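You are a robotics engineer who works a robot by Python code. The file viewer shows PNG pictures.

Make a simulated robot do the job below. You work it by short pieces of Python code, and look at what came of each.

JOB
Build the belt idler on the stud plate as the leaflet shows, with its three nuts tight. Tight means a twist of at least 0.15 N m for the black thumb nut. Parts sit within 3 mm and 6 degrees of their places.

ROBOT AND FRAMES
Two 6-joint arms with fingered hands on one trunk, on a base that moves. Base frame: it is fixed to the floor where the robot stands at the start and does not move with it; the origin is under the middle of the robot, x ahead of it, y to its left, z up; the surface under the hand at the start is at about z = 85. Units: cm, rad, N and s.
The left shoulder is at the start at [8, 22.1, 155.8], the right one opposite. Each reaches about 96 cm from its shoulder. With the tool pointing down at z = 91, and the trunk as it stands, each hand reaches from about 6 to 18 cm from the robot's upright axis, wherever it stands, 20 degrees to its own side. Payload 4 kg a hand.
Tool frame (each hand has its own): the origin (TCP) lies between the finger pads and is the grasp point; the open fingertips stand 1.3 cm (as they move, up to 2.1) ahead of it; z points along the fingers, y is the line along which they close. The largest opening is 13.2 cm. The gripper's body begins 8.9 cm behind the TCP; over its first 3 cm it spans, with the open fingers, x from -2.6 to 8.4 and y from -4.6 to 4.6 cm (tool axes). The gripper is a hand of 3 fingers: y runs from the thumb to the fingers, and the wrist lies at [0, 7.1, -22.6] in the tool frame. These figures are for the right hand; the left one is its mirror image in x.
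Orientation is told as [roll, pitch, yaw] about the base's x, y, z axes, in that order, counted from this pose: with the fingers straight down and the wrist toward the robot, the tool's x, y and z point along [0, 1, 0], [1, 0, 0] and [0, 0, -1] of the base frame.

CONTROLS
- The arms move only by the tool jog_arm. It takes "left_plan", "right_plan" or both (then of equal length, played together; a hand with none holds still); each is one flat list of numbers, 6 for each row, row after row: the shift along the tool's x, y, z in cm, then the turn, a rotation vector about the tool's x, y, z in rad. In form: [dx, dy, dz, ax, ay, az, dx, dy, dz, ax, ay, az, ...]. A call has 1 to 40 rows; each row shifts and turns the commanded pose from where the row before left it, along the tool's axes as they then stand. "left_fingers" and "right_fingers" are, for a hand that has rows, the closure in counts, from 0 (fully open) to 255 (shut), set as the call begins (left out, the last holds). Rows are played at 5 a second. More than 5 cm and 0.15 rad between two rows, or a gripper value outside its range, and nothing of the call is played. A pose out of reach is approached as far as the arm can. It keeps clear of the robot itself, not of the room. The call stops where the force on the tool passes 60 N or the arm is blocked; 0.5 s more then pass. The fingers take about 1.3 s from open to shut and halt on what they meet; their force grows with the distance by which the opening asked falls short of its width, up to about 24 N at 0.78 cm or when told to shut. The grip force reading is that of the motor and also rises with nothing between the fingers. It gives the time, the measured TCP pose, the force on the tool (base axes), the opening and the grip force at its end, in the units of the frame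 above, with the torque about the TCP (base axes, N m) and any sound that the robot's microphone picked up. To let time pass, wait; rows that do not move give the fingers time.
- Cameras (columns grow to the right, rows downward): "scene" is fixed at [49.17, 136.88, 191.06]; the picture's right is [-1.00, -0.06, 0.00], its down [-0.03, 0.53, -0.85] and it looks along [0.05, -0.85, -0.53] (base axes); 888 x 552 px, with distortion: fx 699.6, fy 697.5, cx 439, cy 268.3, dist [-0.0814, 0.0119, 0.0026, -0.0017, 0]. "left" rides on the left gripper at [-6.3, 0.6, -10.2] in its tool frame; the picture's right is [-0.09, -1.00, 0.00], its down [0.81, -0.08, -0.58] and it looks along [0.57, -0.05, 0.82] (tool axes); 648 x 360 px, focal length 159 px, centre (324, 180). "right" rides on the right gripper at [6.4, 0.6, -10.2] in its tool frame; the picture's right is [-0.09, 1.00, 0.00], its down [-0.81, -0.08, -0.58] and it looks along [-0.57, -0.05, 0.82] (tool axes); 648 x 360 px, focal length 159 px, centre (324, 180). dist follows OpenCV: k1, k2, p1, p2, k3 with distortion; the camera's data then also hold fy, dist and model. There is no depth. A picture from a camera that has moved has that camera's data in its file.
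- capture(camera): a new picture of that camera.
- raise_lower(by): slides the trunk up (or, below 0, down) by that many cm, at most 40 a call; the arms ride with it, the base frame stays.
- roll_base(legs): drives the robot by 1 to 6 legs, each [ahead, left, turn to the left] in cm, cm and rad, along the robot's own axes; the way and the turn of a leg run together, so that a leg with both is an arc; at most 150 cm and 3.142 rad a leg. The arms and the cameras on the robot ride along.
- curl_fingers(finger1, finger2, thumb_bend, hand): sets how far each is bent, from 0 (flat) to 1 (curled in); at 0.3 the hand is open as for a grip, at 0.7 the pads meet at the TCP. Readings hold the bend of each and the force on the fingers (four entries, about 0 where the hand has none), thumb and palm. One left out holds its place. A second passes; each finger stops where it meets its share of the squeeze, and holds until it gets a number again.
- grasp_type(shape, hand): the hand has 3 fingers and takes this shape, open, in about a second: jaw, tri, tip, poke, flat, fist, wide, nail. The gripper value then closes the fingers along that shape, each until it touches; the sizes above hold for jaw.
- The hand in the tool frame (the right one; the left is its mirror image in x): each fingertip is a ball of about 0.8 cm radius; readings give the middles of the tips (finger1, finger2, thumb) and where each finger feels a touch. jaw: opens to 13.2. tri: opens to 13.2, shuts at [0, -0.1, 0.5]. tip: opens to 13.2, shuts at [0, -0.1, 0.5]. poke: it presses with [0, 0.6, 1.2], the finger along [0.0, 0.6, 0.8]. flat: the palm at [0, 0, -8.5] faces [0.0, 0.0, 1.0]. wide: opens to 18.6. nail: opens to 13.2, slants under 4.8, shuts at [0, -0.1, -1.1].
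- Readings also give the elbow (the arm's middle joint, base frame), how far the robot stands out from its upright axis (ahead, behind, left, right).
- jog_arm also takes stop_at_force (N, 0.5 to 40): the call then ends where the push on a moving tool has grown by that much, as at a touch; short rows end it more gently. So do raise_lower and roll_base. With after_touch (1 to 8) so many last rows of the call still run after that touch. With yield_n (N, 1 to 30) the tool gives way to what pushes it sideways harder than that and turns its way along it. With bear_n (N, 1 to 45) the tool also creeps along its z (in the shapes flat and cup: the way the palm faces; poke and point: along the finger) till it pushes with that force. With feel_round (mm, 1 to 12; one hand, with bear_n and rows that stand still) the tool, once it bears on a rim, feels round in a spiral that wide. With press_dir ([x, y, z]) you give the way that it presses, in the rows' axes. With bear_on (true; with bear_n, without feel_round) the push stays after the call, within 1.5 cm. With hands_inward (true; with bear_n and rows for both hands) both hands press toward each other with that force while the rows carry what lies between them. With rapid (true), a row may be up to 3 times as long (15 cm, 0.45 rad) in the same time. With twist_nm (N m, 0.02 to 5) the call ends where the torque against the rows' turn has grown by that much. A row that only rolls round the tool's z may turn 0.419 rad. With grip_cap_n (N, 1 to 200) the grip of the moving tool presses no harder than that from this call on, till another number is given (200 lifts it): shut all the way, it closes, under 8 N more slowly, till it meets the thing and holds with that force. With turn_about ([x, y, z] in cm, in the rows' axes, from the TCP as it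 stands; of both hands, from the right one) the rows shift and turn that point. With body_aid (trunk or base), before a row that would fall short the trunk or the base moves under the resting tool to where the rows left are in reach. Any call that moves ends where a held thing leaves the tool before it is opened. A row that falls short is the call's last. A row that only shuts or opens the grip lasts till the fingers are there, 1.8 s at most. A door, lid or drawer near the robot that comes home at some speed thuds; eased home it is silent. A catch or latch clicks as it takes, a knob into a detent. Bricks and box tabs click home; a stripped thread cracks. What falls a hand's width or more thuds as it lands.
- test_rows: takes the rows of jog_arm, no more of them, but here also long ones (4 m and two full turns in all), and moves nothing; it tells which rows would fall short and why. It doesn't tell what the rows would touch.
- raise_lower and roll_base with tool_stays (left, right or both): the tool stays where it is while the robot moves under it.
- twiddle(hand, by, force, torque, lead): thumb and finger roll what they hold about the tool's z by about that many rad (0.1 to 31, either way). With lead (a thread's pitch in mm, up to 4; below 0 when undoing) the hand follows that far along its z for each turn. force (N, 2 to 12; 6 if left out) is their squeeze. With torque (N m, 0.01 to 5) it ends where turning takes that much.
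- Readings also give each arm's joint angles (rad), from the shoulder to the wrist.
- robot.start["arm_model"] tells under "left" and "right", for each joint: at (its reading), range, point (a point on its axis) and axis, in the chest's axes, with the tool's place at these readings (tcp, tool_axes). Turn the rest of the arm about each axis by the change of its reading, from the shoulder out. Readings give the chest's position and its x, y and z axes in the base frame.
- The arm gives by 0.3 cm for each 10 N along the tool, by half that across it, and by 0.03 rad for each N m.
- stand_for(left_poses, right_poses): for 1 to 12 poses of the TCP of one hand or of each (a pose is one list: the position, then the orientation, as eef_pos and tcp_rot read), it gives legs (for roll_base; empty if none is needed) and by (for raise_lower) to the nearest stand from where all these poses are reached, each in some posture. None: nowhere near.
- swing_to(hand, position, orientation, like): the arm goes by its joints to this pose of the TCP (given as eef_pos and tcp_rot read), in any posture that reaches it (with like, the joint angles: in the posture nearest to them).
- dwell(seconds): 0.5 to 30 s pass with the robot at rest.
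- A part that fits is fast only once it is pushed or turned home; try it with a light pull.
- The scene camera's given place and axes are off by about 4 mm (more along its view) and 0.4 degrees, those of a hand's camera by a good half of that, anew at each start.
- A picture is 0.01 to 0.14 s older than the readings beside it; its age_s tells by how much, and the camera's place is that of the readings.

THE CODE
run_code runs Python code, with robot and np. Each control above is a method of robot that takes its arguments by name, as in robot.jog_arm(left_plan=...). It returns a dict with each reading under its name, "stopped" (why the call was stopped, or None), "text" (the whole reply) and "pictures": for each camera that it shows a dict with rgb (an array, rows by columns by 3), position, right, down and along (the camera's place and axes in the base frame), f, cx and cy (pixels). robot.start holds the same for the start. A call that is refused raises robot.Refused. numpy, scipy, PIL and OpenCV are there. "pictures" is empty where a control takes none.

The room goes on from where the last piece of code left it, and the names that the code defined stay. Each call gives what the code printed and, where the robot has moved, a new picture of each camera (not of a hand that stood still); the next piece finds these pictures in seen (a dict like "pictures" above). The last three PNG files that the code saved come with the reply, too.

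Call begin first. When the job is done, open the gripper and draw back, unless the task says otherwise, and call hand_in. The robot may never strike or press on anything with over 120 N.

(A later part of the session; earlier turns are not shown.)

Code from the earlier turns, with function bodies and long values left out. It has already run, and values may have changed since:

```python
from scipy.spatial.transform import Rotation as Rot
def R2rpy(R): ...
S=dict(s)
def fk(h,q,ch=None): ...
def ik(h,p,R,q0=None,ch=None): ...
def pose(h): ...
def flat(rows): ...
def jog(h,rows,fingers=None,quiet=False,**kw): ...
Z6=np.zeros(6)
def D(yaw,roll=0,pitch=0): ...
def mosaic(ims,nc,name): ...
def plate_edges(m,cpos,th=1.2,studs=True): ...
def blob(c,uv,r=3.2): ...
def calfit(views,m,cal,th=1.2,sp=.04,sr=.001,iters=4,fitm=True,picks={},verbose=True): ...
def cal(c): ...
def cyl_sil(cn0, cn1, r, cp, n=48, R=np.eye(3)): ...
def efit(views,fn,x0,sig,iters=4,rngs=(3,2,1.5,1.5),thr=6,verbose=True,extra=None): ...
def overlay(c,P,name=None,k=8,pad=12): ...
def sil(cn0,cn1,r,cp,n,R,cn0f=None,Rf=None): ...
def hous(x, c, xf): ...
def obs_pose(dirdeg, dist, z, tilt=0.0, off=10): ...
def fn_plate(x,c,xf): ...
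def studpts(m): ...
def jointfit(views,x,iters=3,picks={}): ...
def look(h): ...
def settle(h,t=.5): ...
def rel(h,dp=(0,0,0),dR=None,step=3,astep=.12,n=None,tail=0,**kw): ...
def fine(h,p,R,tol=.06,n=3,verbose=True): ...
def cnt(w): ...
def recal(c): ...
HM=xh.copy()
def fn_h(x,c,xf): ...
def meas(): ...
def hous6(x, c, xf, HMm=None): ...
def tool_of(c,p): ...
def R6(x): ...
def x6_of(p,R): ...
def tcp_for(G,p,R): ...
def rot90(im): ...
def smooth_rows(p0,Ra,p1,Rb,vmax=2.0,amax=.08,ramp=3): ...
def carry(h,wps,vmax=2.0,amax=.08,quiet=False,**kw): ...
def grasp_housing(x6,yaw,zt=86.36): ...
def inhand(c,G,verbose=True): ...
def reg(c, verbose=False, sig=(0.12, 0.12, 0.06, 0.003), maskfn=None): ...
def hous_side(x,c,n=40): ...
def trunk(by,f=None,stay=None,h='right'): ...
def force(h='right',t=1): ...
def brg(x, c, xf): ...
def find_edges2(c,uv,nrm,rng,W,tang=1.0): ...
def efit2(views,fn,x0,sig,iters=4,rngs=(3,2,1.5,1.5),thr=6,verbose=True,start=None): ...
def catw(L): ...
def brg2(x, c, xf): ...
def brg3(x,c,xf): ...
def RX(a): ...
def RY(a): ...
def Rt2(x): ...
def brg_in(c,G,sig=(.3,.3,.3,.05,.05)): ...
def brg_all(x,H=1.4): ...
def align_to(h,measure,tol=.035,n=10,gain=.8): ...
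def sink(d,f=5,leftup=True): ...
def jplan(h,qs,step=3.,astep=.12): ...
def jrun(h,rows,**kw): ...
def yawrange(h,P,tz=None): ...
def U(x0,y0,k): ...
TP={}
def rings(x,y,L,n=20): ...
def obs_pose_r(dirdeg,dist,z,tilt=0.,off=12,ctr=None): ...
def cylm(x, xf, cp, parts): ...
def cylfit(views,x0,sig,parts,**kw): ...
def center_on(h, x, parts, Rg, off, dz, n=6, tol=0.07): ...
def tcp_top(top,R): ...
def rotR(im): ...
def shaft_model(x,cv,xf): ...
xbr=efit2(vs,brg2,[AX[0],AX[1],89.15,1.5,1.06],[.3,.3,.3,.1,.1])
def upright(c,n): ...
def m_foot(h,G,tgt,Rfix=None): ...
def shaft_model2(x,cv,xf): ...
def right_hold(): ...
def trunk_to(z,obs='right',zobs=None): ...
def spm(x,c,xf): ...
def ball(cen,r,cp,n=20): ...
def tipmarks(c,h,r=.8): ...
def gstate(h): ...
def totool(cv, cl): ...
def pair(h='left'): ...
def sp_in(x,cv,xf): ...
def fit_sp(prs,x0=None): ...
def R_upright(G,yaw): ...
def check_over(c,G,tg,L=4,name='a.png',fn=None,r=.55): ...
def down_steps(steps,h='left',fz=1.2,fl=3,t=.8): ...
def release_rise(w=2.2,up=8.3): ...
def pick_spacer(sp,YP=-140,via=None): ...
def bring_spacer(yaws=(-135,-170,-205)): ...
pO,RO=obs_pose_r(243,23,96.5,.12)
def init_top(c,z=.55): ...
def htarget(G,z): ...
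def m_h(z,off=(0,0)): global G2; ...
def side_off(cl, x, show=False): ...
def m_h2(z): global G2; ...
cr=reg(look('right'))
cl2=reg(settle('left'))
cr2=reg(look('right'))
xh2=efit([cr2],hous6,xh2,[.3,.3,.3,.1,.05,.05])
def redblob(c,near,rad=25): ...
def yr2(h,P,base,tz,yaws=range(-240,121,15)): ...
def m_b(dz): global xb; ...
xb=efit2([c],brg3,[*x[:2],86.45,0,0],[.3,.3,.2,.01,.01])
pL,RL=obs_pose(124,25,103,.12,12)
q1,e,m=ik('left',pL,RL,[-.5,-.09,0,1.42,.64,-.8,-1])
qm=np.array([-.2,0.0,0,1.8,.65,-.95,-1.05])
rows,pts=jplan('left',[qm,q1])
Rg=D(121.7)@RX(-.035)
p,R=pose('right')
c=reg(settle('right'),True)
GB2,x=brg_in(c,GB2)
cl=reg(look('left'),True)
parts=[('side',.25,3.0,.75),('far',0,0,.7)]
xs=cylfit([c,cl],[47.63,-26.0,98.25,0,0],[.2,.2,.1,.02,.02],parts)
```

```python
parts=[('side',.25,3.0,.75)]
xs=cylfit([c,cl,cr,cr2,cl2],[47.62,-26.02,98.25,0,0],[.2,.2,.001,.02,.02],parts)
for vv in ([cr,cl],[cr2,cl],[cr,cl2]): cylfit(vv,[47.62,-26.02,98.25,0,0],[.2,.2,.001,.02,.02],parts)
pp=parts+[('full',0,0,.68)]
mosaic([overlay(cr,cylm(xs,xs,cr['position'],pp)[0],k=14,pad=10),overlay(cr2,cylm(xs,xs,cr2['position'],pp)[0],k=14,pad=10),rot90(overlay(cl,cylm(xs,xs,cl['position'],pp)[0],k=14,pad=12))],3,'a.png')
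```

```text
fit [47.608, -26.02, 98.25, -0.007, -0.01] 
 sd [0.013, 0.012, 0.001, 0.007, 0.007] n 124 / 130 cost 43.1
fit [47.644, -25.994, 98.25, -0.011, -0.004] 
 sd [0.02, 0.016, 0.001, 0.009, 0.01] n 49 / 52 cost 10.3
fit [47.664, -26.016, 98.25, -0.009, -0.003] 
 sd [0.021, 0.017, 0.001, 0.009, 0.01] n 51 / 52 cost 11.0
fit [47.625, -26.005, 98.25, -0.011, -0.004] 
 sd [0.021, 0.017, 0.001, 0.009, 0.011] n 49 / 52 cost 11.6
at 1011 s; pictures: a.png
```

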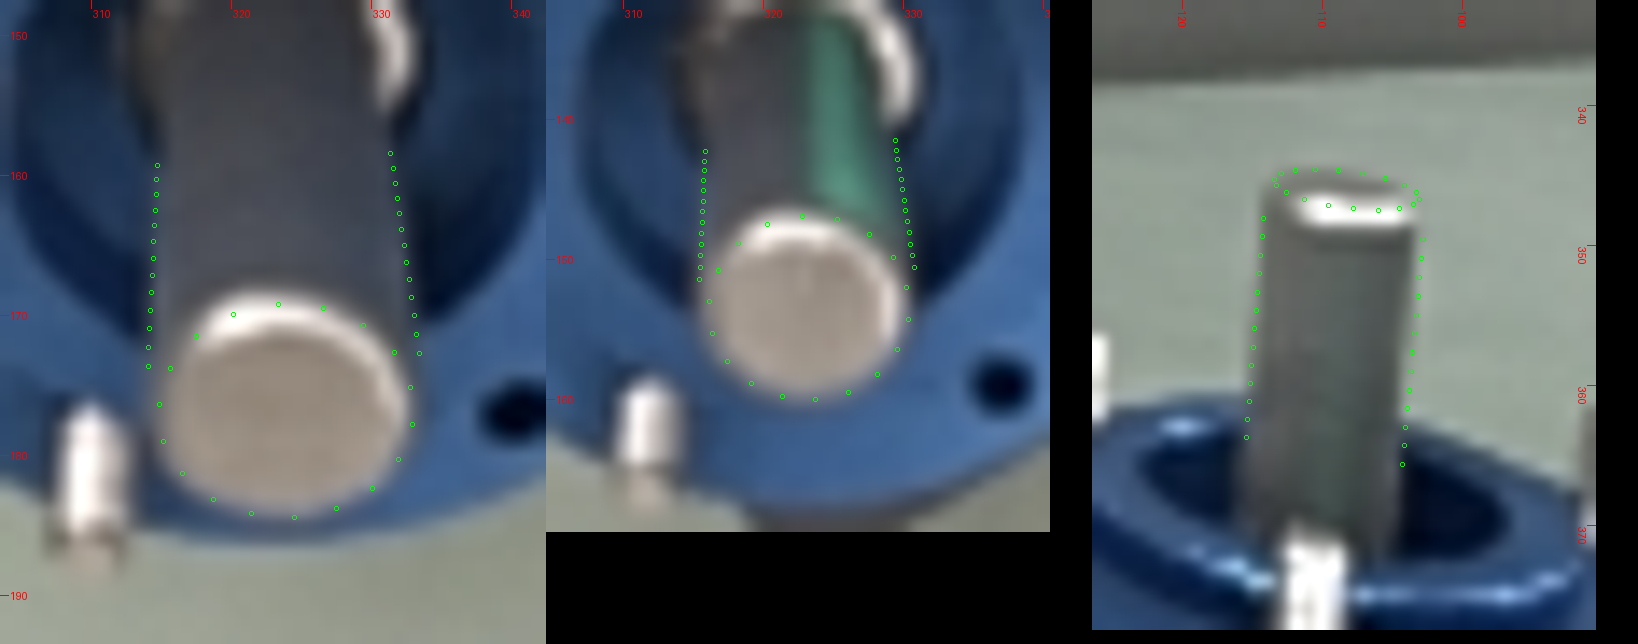

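```python
SH=np.array([47.64,-26.005,98.25])
def avgB(n=3):
    global GB2
    L=[]
    for i in range(n):
        c=look('right'); p=c['tp']+c['tR']@GB2[0]; nn=c['tR']@GB2[1]
        x=efit2([c],brg3,[*p,-nn[1],nn[0]],(.3,.3,.3,.05,.05),verbose=False); L.append(np.r_[tool_of(c,x[:3]),c['tR'].T@Rt2(x)[:,2]])
    m=np.mean(L,0); GB2=(m[:3],m[3:]/np.linalg.norm(m[3:])); print('B in hand',np.round(m,3),S['right_finger forces'],S['right_gripper_width'])
    return (GB2[0]-1.4*GB2[1],GB2[1])
GF=avgB(); Rb=R_upright(GF,121.7)
carry('right',[(SH+[0,0,1.1]-Rb@GF[0],Rb)],vmax=1.0,quiet=True)
settle('right'); GF=avgB()
c=align_to('right',m_foot('right',GF,SH+[0,0,.5]),tol=.035,n=10)
GF=avgB(); print(c['tp']+c['tR']@GF[0]-SH,c['regd'],c['ok'].sum())
cl=reg(look('left')); p=c['tp']+c['tR']@GB2[0]; nn=c['tR']@GB2[1]; x=np.r_[p,-nn[1],nn[0]]
xs=np.r_[SH,0,0]
mosaic([overlay(c,np.vstack([brg_all(x),cylm(xs,xs,c['position'],pp)[0]]),k=14,pad=10),rot90(overlay(cl,np.vstack([brg_all(x),cylm(xs,xs,cl['position'],pp)[0]]),k=14,pad=12))],2,'a.png')
```

```text
B in hand [ 0.06 -0.02  0.07  0.    0.03 -1.  ] [11.0, 10.4, 0.0, 0.0, 20.3, 0.0] 2.84
B in hand [ 0.07 -0.06  0.12  0.    0.03 -1.  ] [11.8, 11.2, 0.0, 0.0, 21.5, 0.0] 2.8
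  err [-0.1   0.05 -0.66] [-0.006, -0.002, 0.0]
  err [-0.02  0.04 -0.01] [0.0, 0.007, 0.0]
  err [ 0.11 -0.03 -0.06] [0.0, 0.0, 0.0]
  err [ 0.04  0.01 -0.01] [0.0, 0.0, 0.0]
  err [0.03 0.01 0.01] [0.0, 0.0, 0.0]
  err [-0.07  0.05 -0.01] [0.0, 0.0, 0.0]
  err [-0.06 -0.11 -0.03] [0.0, 0.0, 0.0]
  err [ 0.04  0.07 -0.02] [0.0, 0.0, 0.0]
  err [ 0.02 -0.01  0.11] [0.0, 0.0, 0.0]
B in hand [ 0.06  0.03  0.1  -0.01  0.05 -1.  ] [13.7, 10.8, 0.1, 0.1, 22.9, 0.0] 2.86
[-0.06  0.06  0.41] [-0.07 -0.03 -0.07 -0.  ] 58
at 1024 s; pictures: scene, right, a.png
```

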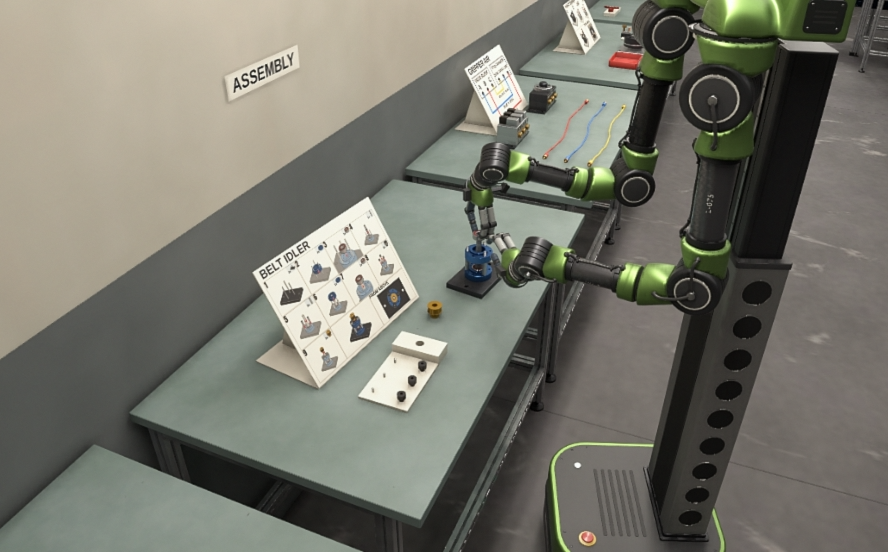

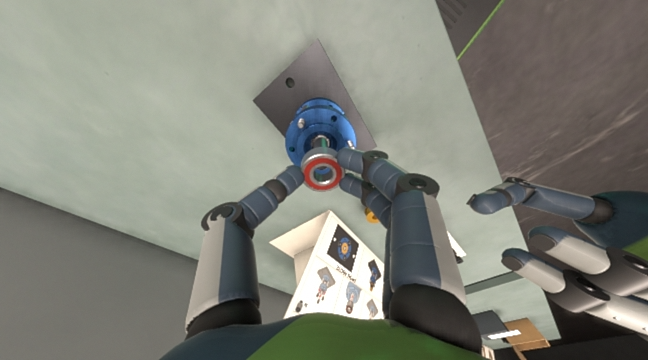

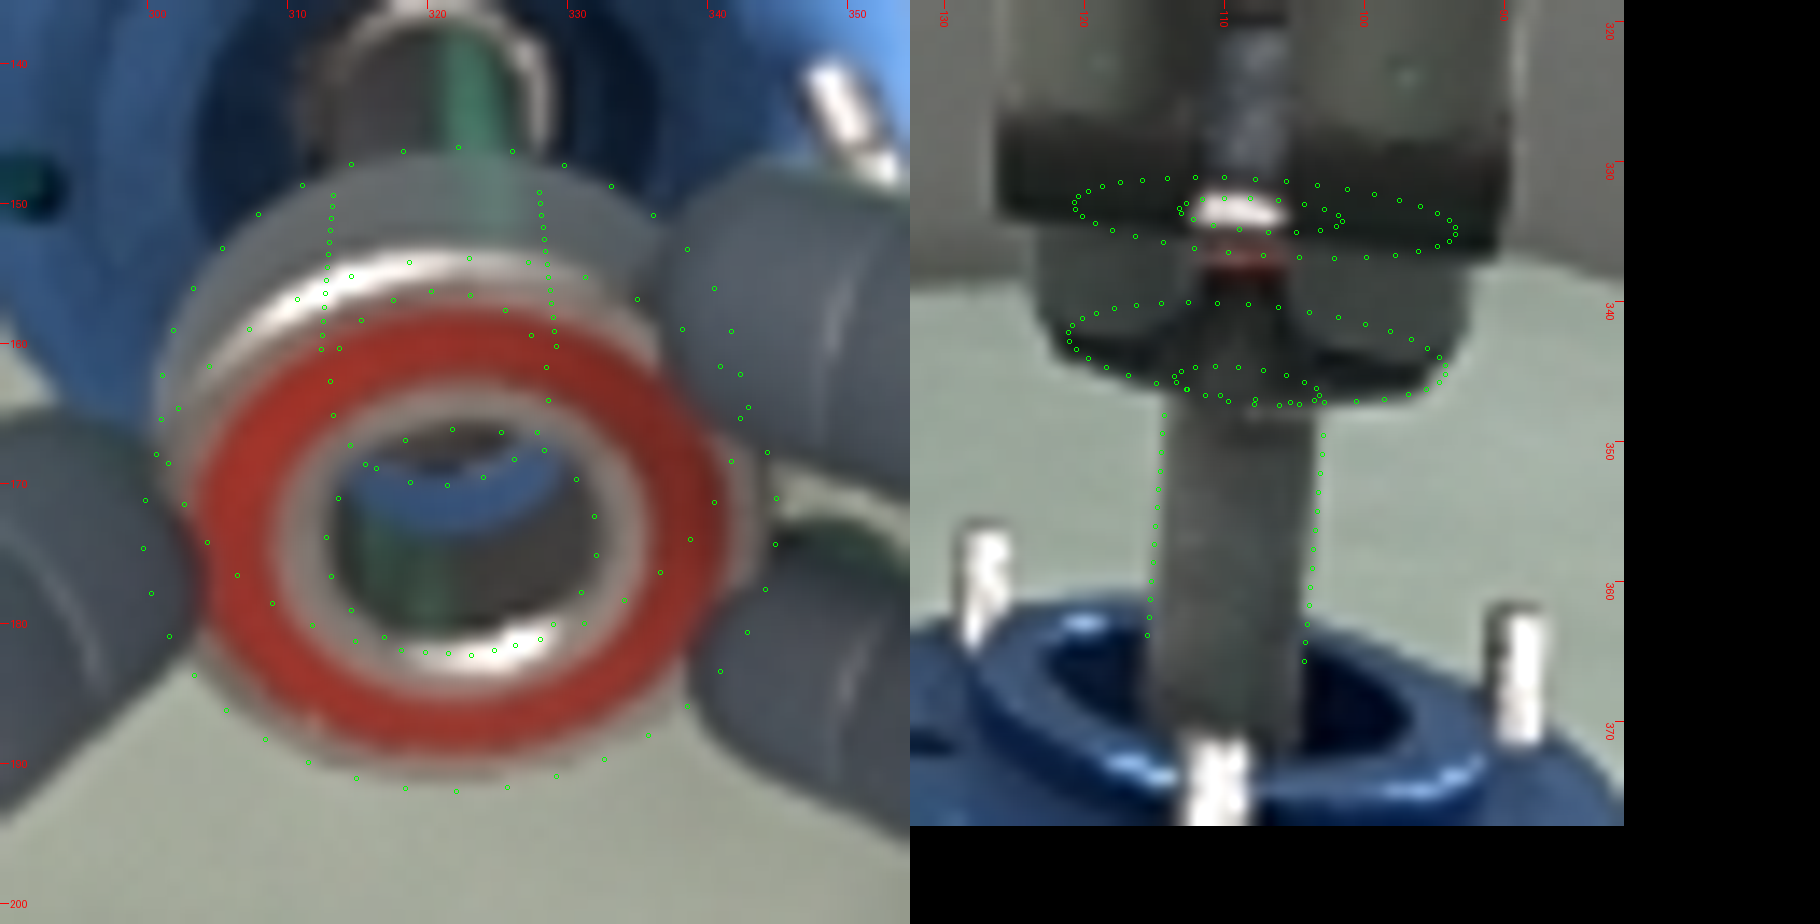

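```python
def m_bs(tgt):
    def m():
        global GF
        c=reg(settle('right')); GF=avgB(2); dR=upright(c,GF[1])
        if np.linalg.norm(Rot.from_matrix(dR).as_rotvec())<=.012: dR=np.eye(3)
        return np.array(tgt)-(c['tp']+dR@c['tR']@GF[0]),dR,c
    return m
c=align_to('right',m_bs(SH+[0,0,.4]),tol=.04,n=10)
e=c['tp']+c['tR']@GF[0]-SH; print(e)
if np.linalg.norm(e[:2])<.05:
    ok=down_steps([.25,.15,.15,.15,.2,.3],'right',fz=1.5,fl=3); c=reg(look('right')); GF=avgB(); print(ok,c['tp']+c['tR']@GF[0]-SH)
```

```text
B in hand [ 0.04  0.03  0.12 -0.01  0.05 -1.  ] [13.8, 10.7, 0.0, 0.0, 22.9, 0.1] 2.86
  err [ 0.03 -0.12 -0.01] [0.027, -0.005, 0.0]
B in hand [ 0.02  0.04  0.11 -0.01  0.05 -1.  ] [13.7, 10.9, 0.1, 0.1, 22.9, 0.0] 2.86
  err [-0.    0.01 -0.06] [0.0, 0.0, 0.0]
[ 0.   -0.01  0.46]
  down 0.25 z 100.01 F [-0.19 -0.08 -0.49] [12.4, 11.3, 0.0, 0.0, 22.0, 0.0]  []
  down 0.40 z 99.88 F [-0.01 -0.06 -0.1 ] [12.4, 11.2, 0.1, 0.0, 21.9, 0.2]  []
  down 0.55 z 99.58 F [-0.06  0.07 -0.37] [12.5, 11.2, 0.1, 0.0, 22.0, 0.1]  []
  down 0.70 z 99.54 F [-0.06 -0.04 -0.76] [12.5, 11.2, 0.1, 0.0, 22.0, 0.0]  []
  down 0.90 z 99.36 F [-0.15  0.   -0.82] [12.3, 11.1, 0.0, 0.0, 22.1, 0.0]  []
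  down 1.20 z 98.99 F [ 0.01 -0.16 -0.34] [12.4, 11.3, 0.0, 0.0, 22.1, 0.1]  []
B in hand [ 0.07  0.02  0.1  -0.02  0.04 -1.  ] [12.4, 11.3, 0.0, 0.0, 22.1, 0.1] 2.81
True [-0.05 -0.05 -0.73]
at 1035 s; pictures: scene, right, left
```

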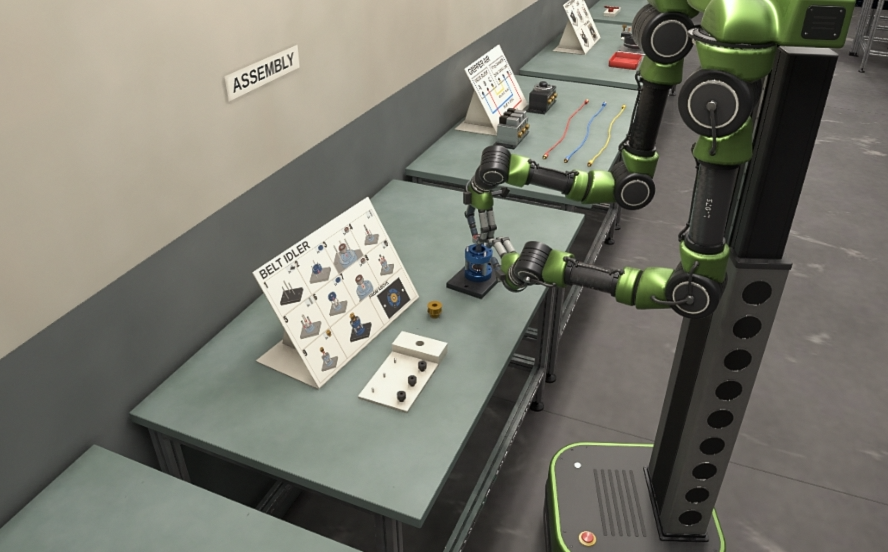

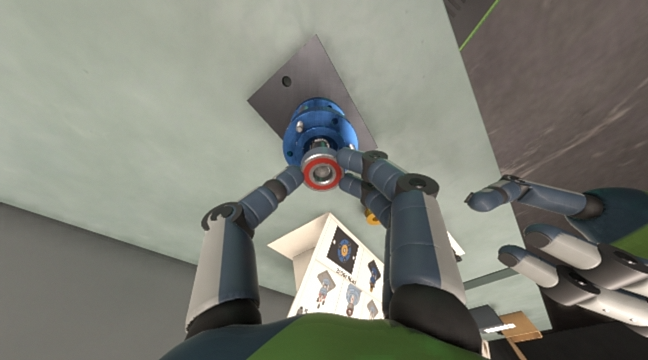

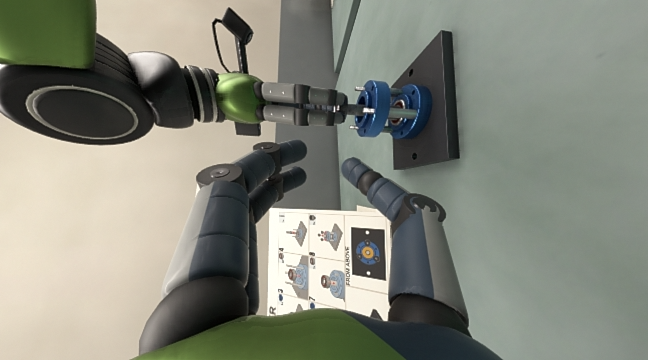

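```python
ok=down_steps([.6,.6,.6,.4,.2,.15,.15,.1,.1,.1,.1],'right',fz=1.5,fl=3); c=reg(look('right')); GF=avgB(); print(ok,c['tp']+c['tR']@GF[0])
cl=reg(look('left')); p=c['tp']+c['tR']@GB2[0]; nn=c['tR']@GB2[1]; x=np.r_[p,-nn[1],nn[0]]; gstate('right')
mosaic([overlay(c,np.vstack([brg_all(x)]),k=12,pad=18),rot90(overlay(cl,np.vstack([brg_all(x)]),k=14,pad=18))],2,'a.png')
```

```text
down 0.60 z 98.44 F [-0.14  0.16 -0.37] [12.5, 11.5, 0.0, 0.0, 22.4, 0.0]  []
  down 1.20 z 97.88 F [-0.05 -0.15 -0.52] [12.6, 11.5, 0.1, 0.1, 22.2, 0.1]  []
  down 1.80 z 97.26 F [-0.08 -0.02 -0.59] [12.5, 11.7, 0.1, 0.0, 22.2, 0.1]  []
  down 2.20 z 96.86 F [-0.36  0.06 -0.45] [12.5, 11.6, 0.1, 0.0, 22.2, 0.1]  []
  down 2.40 z 96.58 F [-0.17  0.51 -0.74] [12.4, 11.6, 0.0, 0.1, 22.1, 0.0]  []
  down 2.55 z 96.41 F [-0.22  0.18 -0.73] [11.7, 12.9, 0.0, 0.0, 22.5, 0.0]  []
  down 2.70 z 96.26 F [ 0.19 -0.93 -0.08] [11.5, 12.7, 0.0, 0.0, 22.8, 0.0]  []
  down 2.80 z 96.24 F [ 0.2  -0.01  1.01] [11.6, 13.1, 0.0, 0.1, 24.3, 0.1]  []
  down 2.90 z 96.23 F [-0.29  0.57  3.96] [12.8, 13.6, 0.0, 0.0, 26.1, 0.1]  []
B in hand [ 0.05 -0.01  0.11  0.01  0.03 -1.  ] [12.8, 13.6, 0.0, 0.0, 26.1, 0.1] 2.84
False [ 47.61 -26.08  94.81]
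   tips [[1.23, 1.88, 0.48], [-1.17, 1.99, 0.45], [0.05, -2.26, 0.33]] F [12.8, 13.6, 0.0, 0.0, 26.1, 0.1] gf 24.6 w 2.84 touch [[1.02, 1.5, 0.54], [-0.92, 1.64, 0.53], [0.02, -1.76, 0.48]]
at 1050 s; pictures: scene, right, left, a.png
```

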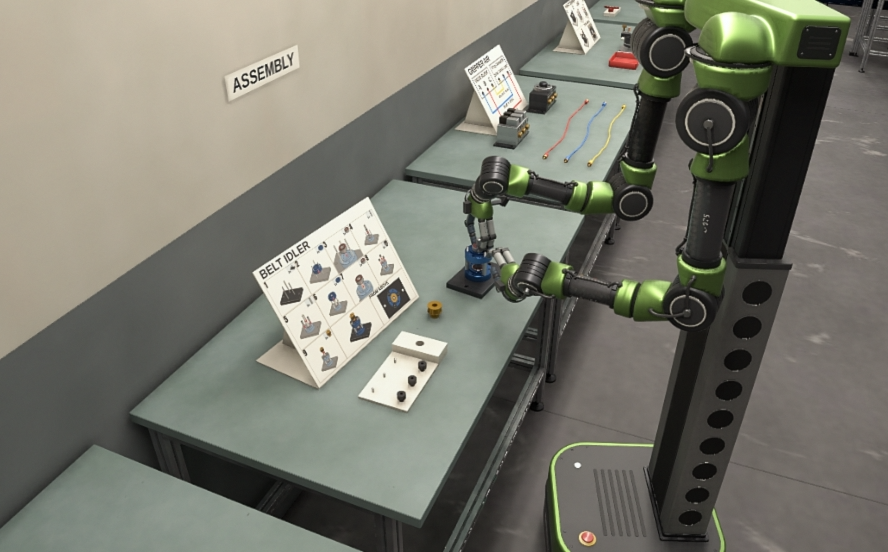

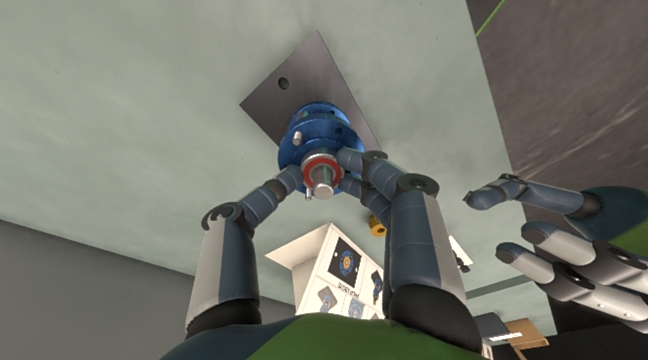

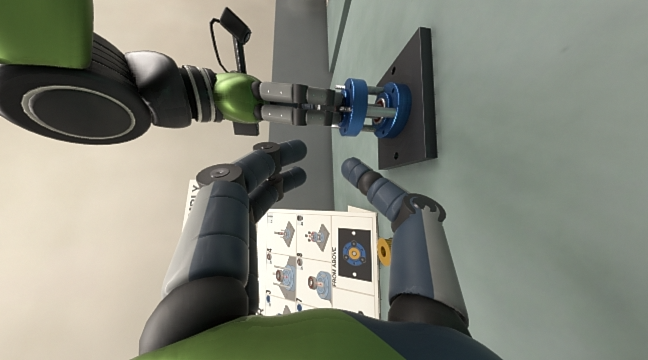

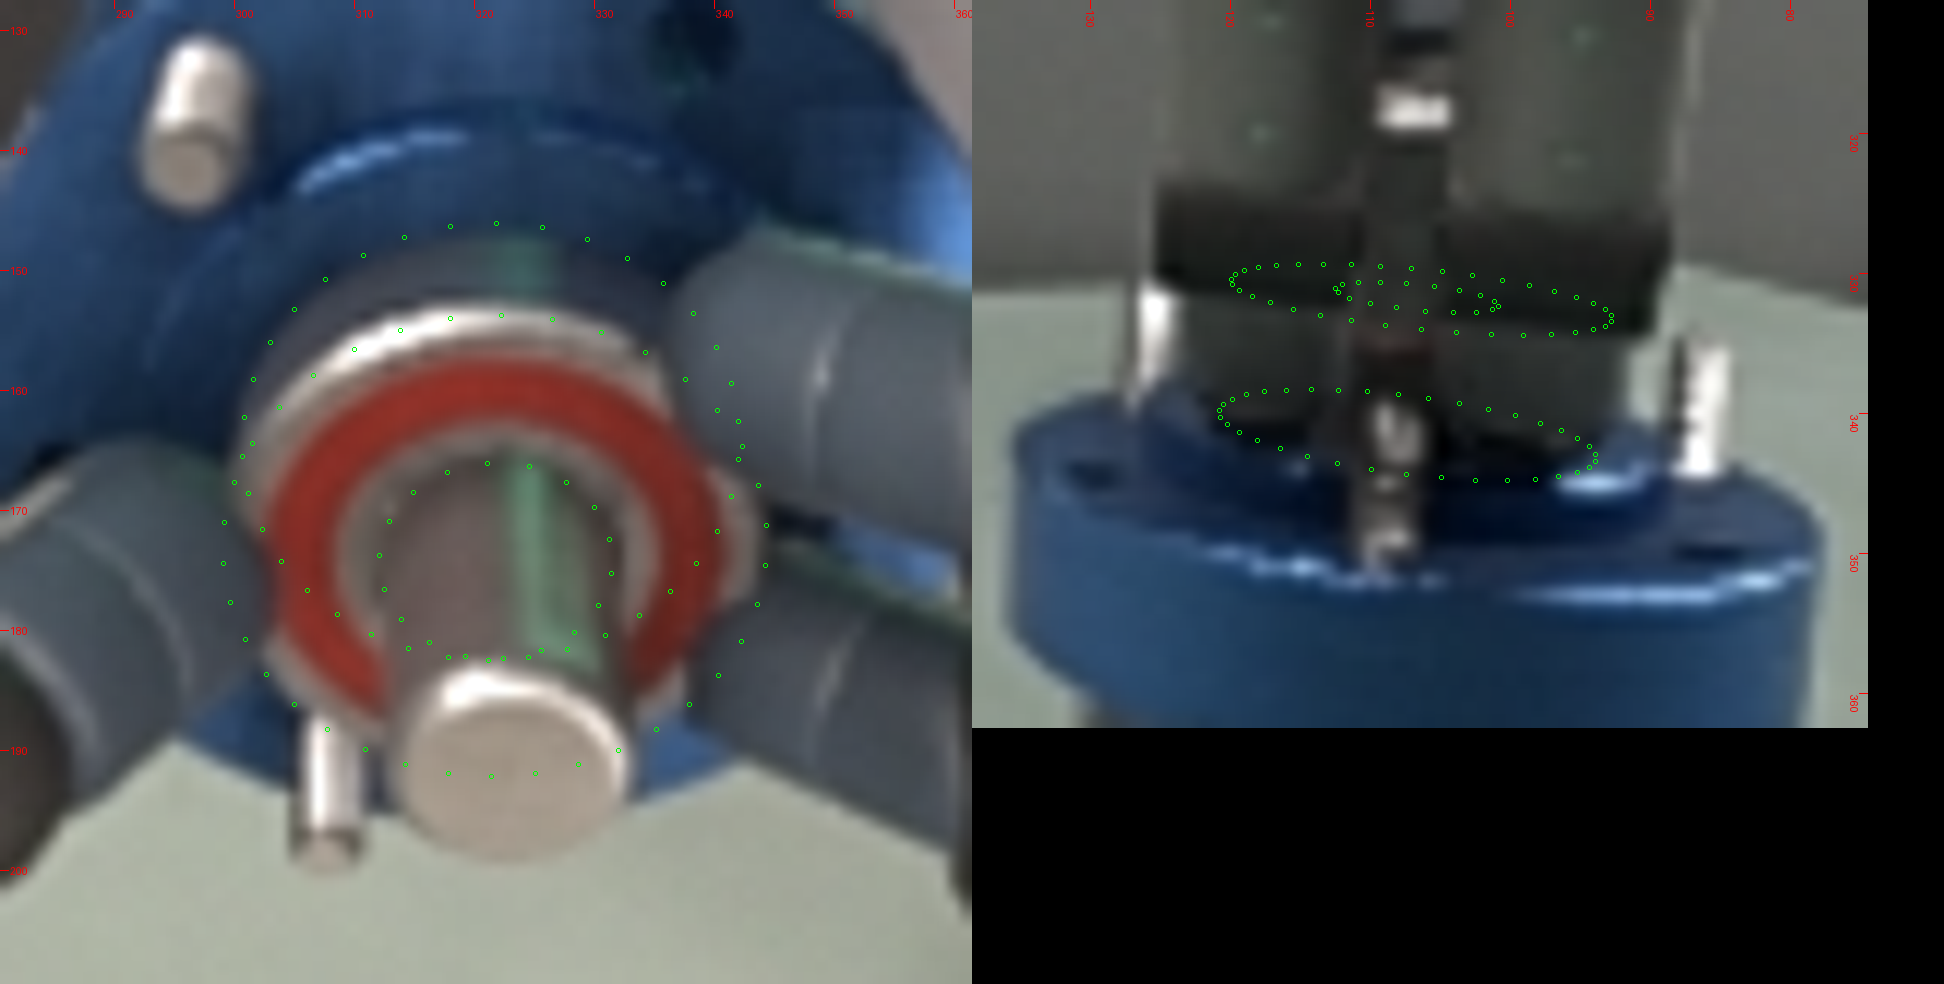

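```python
trunk(.1); r=jog('right',[Z6]*5,fingers=cnt(4.1)); print(r.get('heard')); force()
c=reg(look('right')); x=efit2([c],brg3,[47.61,-26.05,95.2,0,0],[.3,.3,.6,.03,.03],rngs=(5,3,2,1.5))
trunk(3.8); c2=reg(settle('right')); cl=reg(look('left')); x=efit2([c2],brg3,x,[.3,.3,.6,.03,.03])
mosaic([overlay(c,brg_all(x)[:36],k=12,pad=18),rot90(overlay(cl,brg_all(x)[:36],k=14,pad=18))],2,'a.png')
```

```text
right t 1051.0 pos [ 47.57 -26.1   96.37] rot [-0.011, -0.046, 2.123] F [0.5, 1.0, 2.7] M [-0.06, 0.0, 0.01] w 2.84 gf 23.5 stop None
right t 1053.0 pos [ 47.56 -26.07  96.33] rot [-0.011, -0.049, 2.122] F [-0.6, 0.1, -0.4] M [0.0, -0.05, 0.02] w 4.26 gf 0.1 stop None
None
   meanF [0.04, -0.42, 0.07] M [-0.01, 0.01, -0.02] fingers [0.1, 0.0, 0.0, 0.0, 0.1, 0.0] w 4.26
fit [47.578, -26.107, 95.382, 0.005, -0.018] 
 sd [0.024, 0.014, 0.045, 0.015, 0.016] n 50 / 64 cost 3.8
right t 1055.2 pos [ 47.75 -25.96  99.97] rot [-0.011, -0.049, 2.122] F [-0.9, 0.2, 0.7] M [0.03, -0.01, -0.01] w 4.26 gf 0.0 stop None
fit [47.556, -26.118, 95.544, 0.009, -0.018] 
 sd [0.027, 0.016, 0.07, 0.02, 0.022] n 50 / 64 cost 5.0
at 1056 s; pictures: scene, right, left, a.png
```

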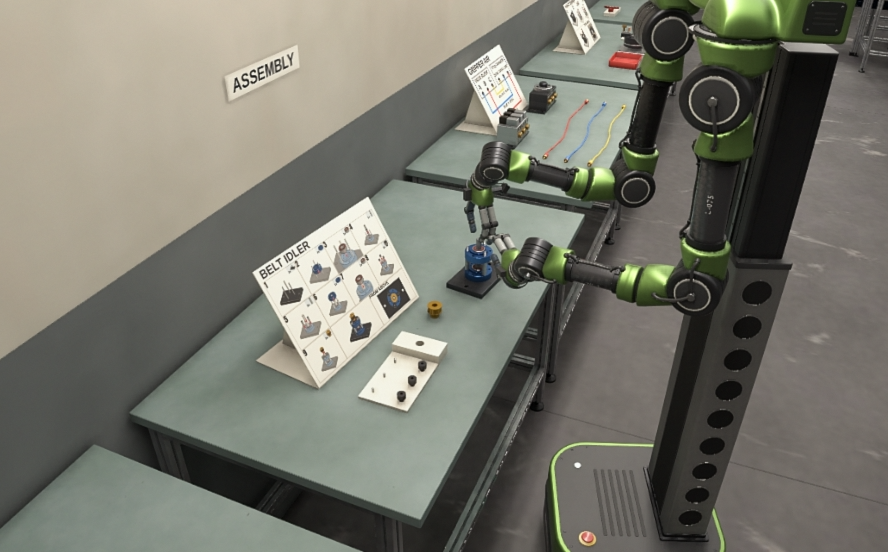

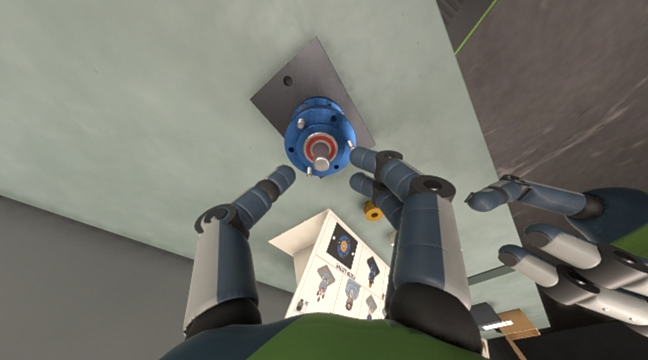

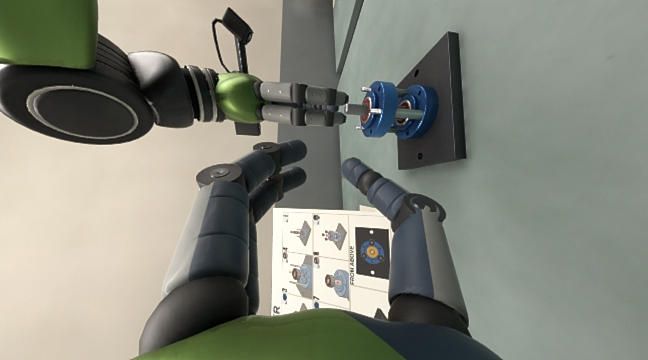

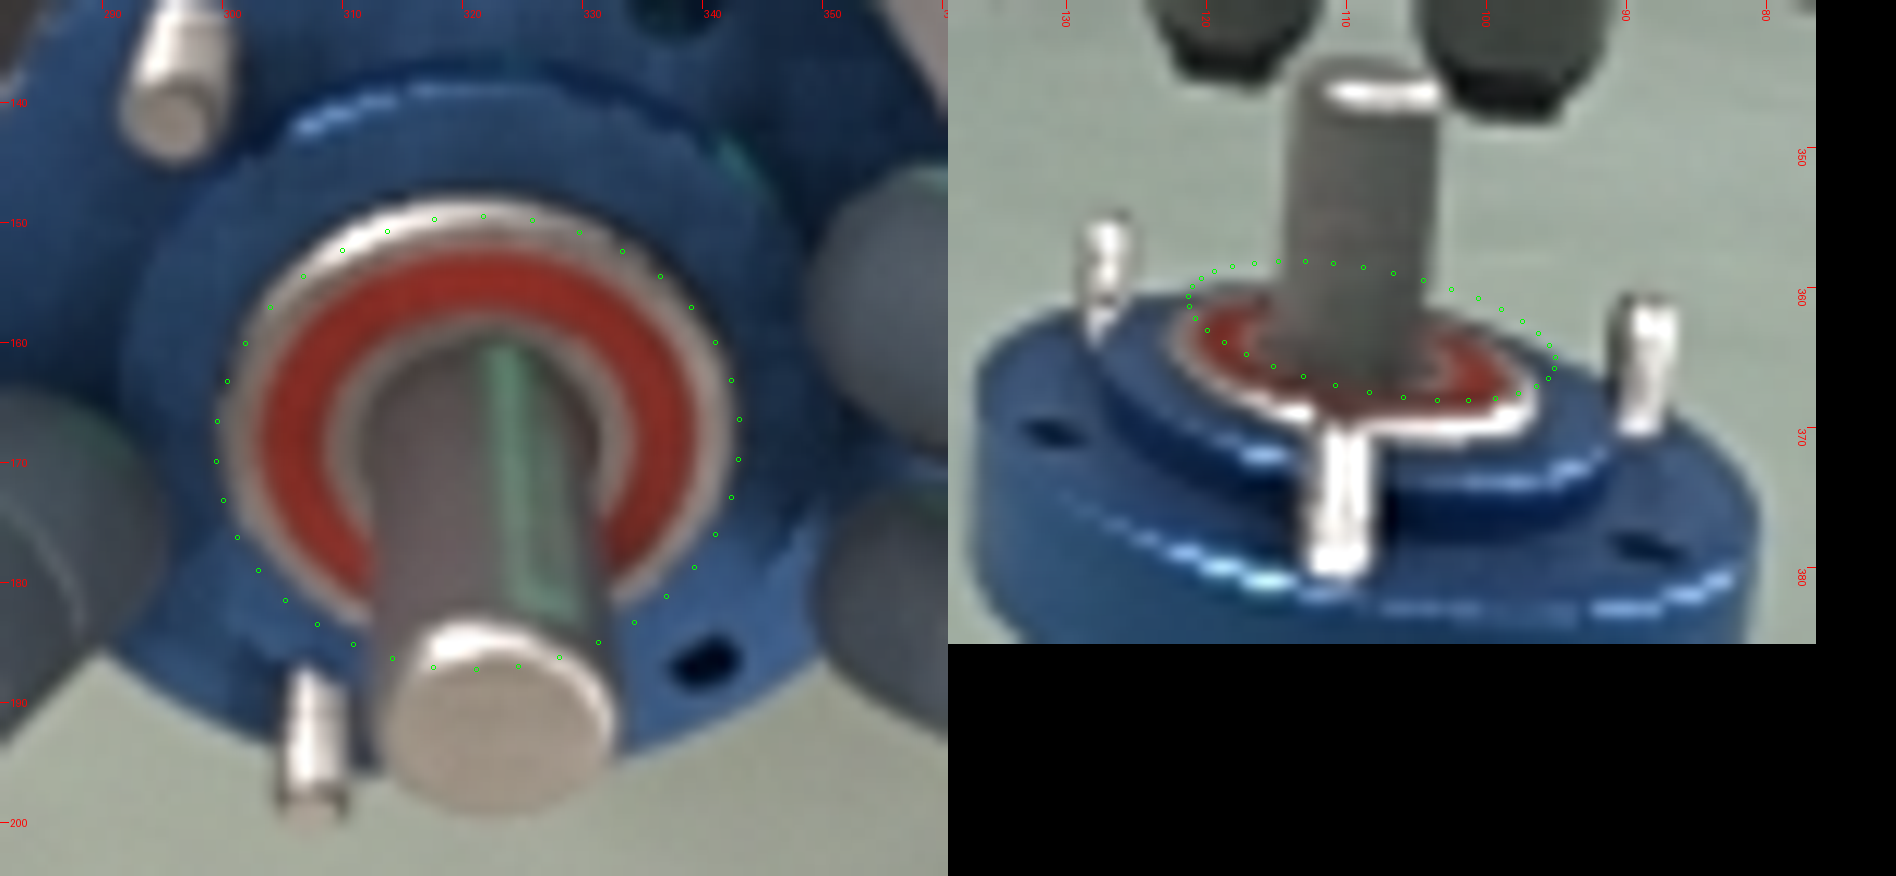

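```python
x=efit2([c,c2,cl],brg3,[47.61,-26.05,95.2,0,0],[.3,.3,.3,.03,.03])
def hous6n(x,c,xf):
    o,R=np.array(x[:3]),R6(x); ez=R[:,2]
    if c['hand']=='left':
        xx=np.r_[o+ez*HM[5],x[4],x[5]]; xxf=np.r_[xf[:3]+R6(xf)[:,2]*HM[5],xf[4],xf[5]]
        return cylm(xx,xxf,c['position'],[('near',HM[5],0,HM[4]),('side',.2,1.6,HM[4]),('near',-.57,0,HM[8])])
    return hous6(x,c,xf)
xh2=efit([cr,c2,cl],hous6n,xh2,[.3,.3,.3,.1,.02,.02])
print('boss top',xh2[2]+HM[9],'bearing top',x[2],'| lower: bearing',xbr[2],'boss',86.536+HM[9])
rot90(overlay(cl,np.vstack([brg_all(x)[:36],hous_side(xh2,cl)]),k=16,pad=10)).save('a.png')
```

```text
fit [47.655, -26.063, 95.239, 0.019, -0.039] 
 sd [0.007, 0.005, 0.011, 0.01, 0.009] n 151 / 192 cost 51.9
fit [47.636, -26.063, 92.574, 0.03, -0.004, -0.002] 
 sd [0.006, 0.006, 0.01, 0.002, 0.003, 0.003] n 404 / 458 cost 152.2
boss top 94.99586288829545 bearing top 95.23894862047676 | lower: bearing 89.2662880321943 boss 88.95745613814884
at 1056 s; pictures: a.png
```

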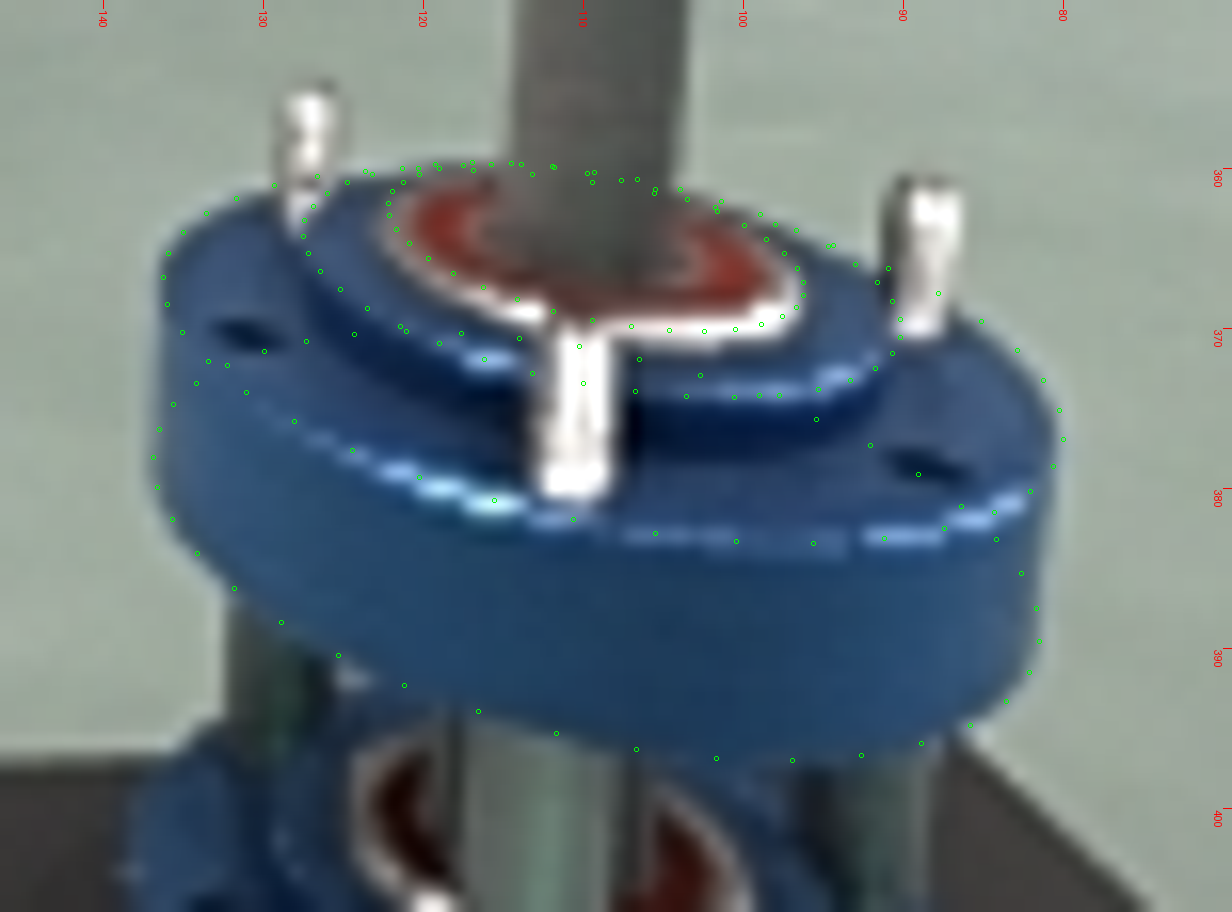

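```python
XB2=x.copy()
carry('right',[([47.7,-26,102.5],None),([46.4,-54.2,105],D(105))],vmax=2.5,quiet=True)
jog('right',[Z6]*3,fingers=225,quiet=True)
print(pO,R2rpy(RO),S['chest position'])
qO,e,m=ik('right',pO+[0,-6,7],RO,[.5,-.1,0,1.5,-.6,-.9,1]); print(qO,e,m)
rowsR,pts=jplan('right',[qO]); print([np.round(p).tolist() for p,R in pts[::2]]); print(robot.test_rows(right_plan=flat(rowsR))['text'][:60])
qL,e,m=ik('left',np.array([52,8,106.]),D(-150),[0,.4,0,1.2,-.6,-1.3,-2]); print(qL,e,m,S['left_joint angles'])
rowsL,pts=jplan('left',[qL]); print([np.round(p).tolist() for p,R in pts[::2]]); print(robot.test_rows(left_plan=flat(rowsL))['text'][:60])
for tz in (152,149,146): print(tz,yawrange('left',[60.05,14.08,87.5],tz))
```

```text
[ 45.84 -38.46  94.68] [ 0.   -1.45  1.31] [0.19, -0.08, 155.37]
[ 0.92  0.54  0.    0.73  0.58 -1.76 -2.27] 5.3246705789714106e-14 0.2509300985426899
[[47.0, -53.0, 103.0], [47.0, -51.0, 100.0], [46.0, -49.0, 98.0], [46.0, -47.0, 97.0], [46.0, -46.0, 98.0], [46.0, -45.0, 99.0], [46.0, -44.0, 102.0]]
every row is in reach
right fingertips at the last pose, as 
[-0.43  0.14  0.    1.83 -0.55 -1.53 -2.29] 1.47351281330654e-14 0.4819342886518565 [-0.482, -0.18, 0.0, 1.71, 0.557, -0.984, -0.878]
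[[44.0, -12.0, 103.0], [44.0, -12.0, 102.0], [45.0, -11.0, 102.0], [45.0, -10.0, 101.0], [46.0, -9.0, 101.0], [47.0, -7.0, 101.0], [48.0, -4.0, 101.0], [49.0, -1.0, 101.0], [51.0, 2.0, 102.0], [52.0, 5.0, 104.0], [52.0, 8.0, 106.0]]
every row is in reach
left fingertips at the last pose, as n
152 -240(0.87+) -225(0.77+) -210(0.43+) -180(0.10-) -165(0.49-) -150(0.82-) -135(0.85-) -120(0.70-) -105(0.56-) -90(0.44-) -75(0.34-) -60(0.29-) 30(0.18+) 45(0.29+) 60(0.35+) 75(0.45+) 90(0.58+) 105(0.72+) 120(0.87+)
149 -240(0.80+) -225(0.71+) -210(0.39+) -180(0.08-) -165(0.44-) -150(0.76-) -135(0.77-) -120(0.62-) -105(0.48-) -90(0.35-) -75(0.24-) -60(0.15-) -45(0.10-) -30(0.08-) -15(0.08-) 0(0.08+) 15(0.08+) 30(0.11+) 45(0.16+) 60(0.25+) 75(0.37+) 90(0.50+) 105(0.65+) 120(0.80+)
146 -240(0.72+) -225(0.67+) -210(0.36+) -180(0.07-) -165(0.41-) -150(0.71-) -135(0.70-) -120(0.55-) -105(0.41-) -90(0.27-) -75(0.15-) -60(0.05-) 45(0.06+) 60(0.16+) 75(0.29+) 90(0.43+) 105(0.58+) 120(0.72+)
at 1062 s; pictures: scene, right
```

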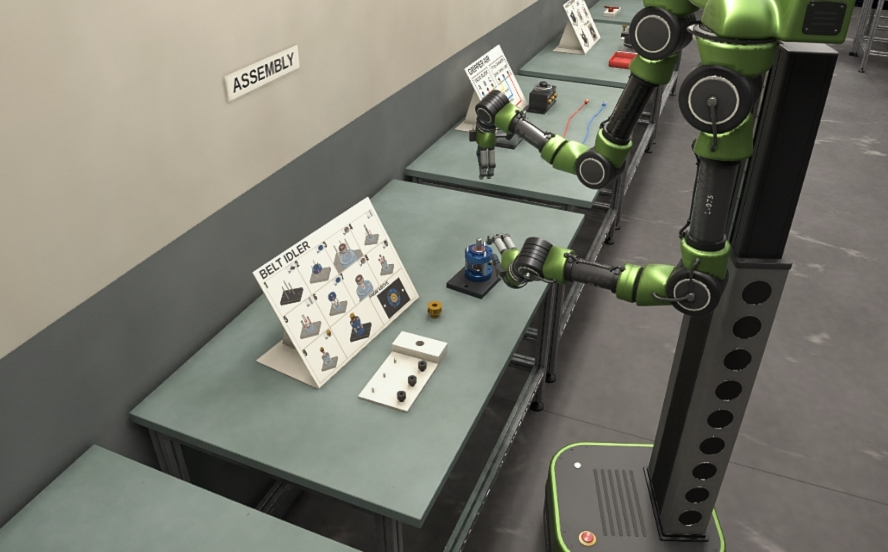

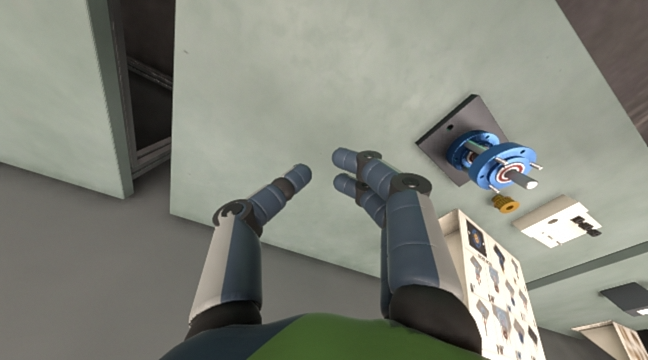

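```python
jrun('left',rowsL)
rowsR,pts=jplan('right',[qO]); jrun('right',rowsR)
trunk(-4.5)
carry('left',[([60.05,14.08,93],D(-140))],vmax=2.5,quiet=True)
jog('left',[Z6]*2,fingers=cnt(3.6))
c=settle('left'); print(S['chest position'],pose('right')[0])
NP=[('full',0,0,1.0),('side',0.1,1.1,1.0)]
xn=np.r_[TP['n1'][:2],87.8,0,0]
overlay(c,cylm(xn,xn,c['position'],NP)[0],'a.png',k=14,pad=20)
```

```text
left t 1067.1 pos [ 52.54   7.83 105.99] rot [0.001, 0.006, -2.62] F [0.2, -0.5, 0.5] M [0.0, 0.0, -0.01] w 2.49 gf 0.0 stop None
right t 1070.5 pos [ 46.27 -44.59 101.62] rot [-0.016, -1.454, 1.326] F [-0.4, 0.3, -0.1] M [0.0, -0.02, 0.02] w 1.49 gf 0.0 stop None
right t 1071.5 pos [ 46.22 -44.7   97.07] rot [-0.016, -1.454, 1.326] F [-0.1, 0.1, 0.5] M [0.01, 0.03, 0.0] w 1.49 gf 0.1 stop None
left t 1074.6 pos [59.82 14.1  92.98] rot [-0.002, -0.003, -2.446] F [0.7, 0.9, -0.4] M [-0.04, 0.05, 0.04] w 3.47 gf 0.1 stop None
[0.25, -0.25, 150.99] [ 46.29 -44.54  97.05]
at 1075 s; pictures: scene, right, left, a.png
```

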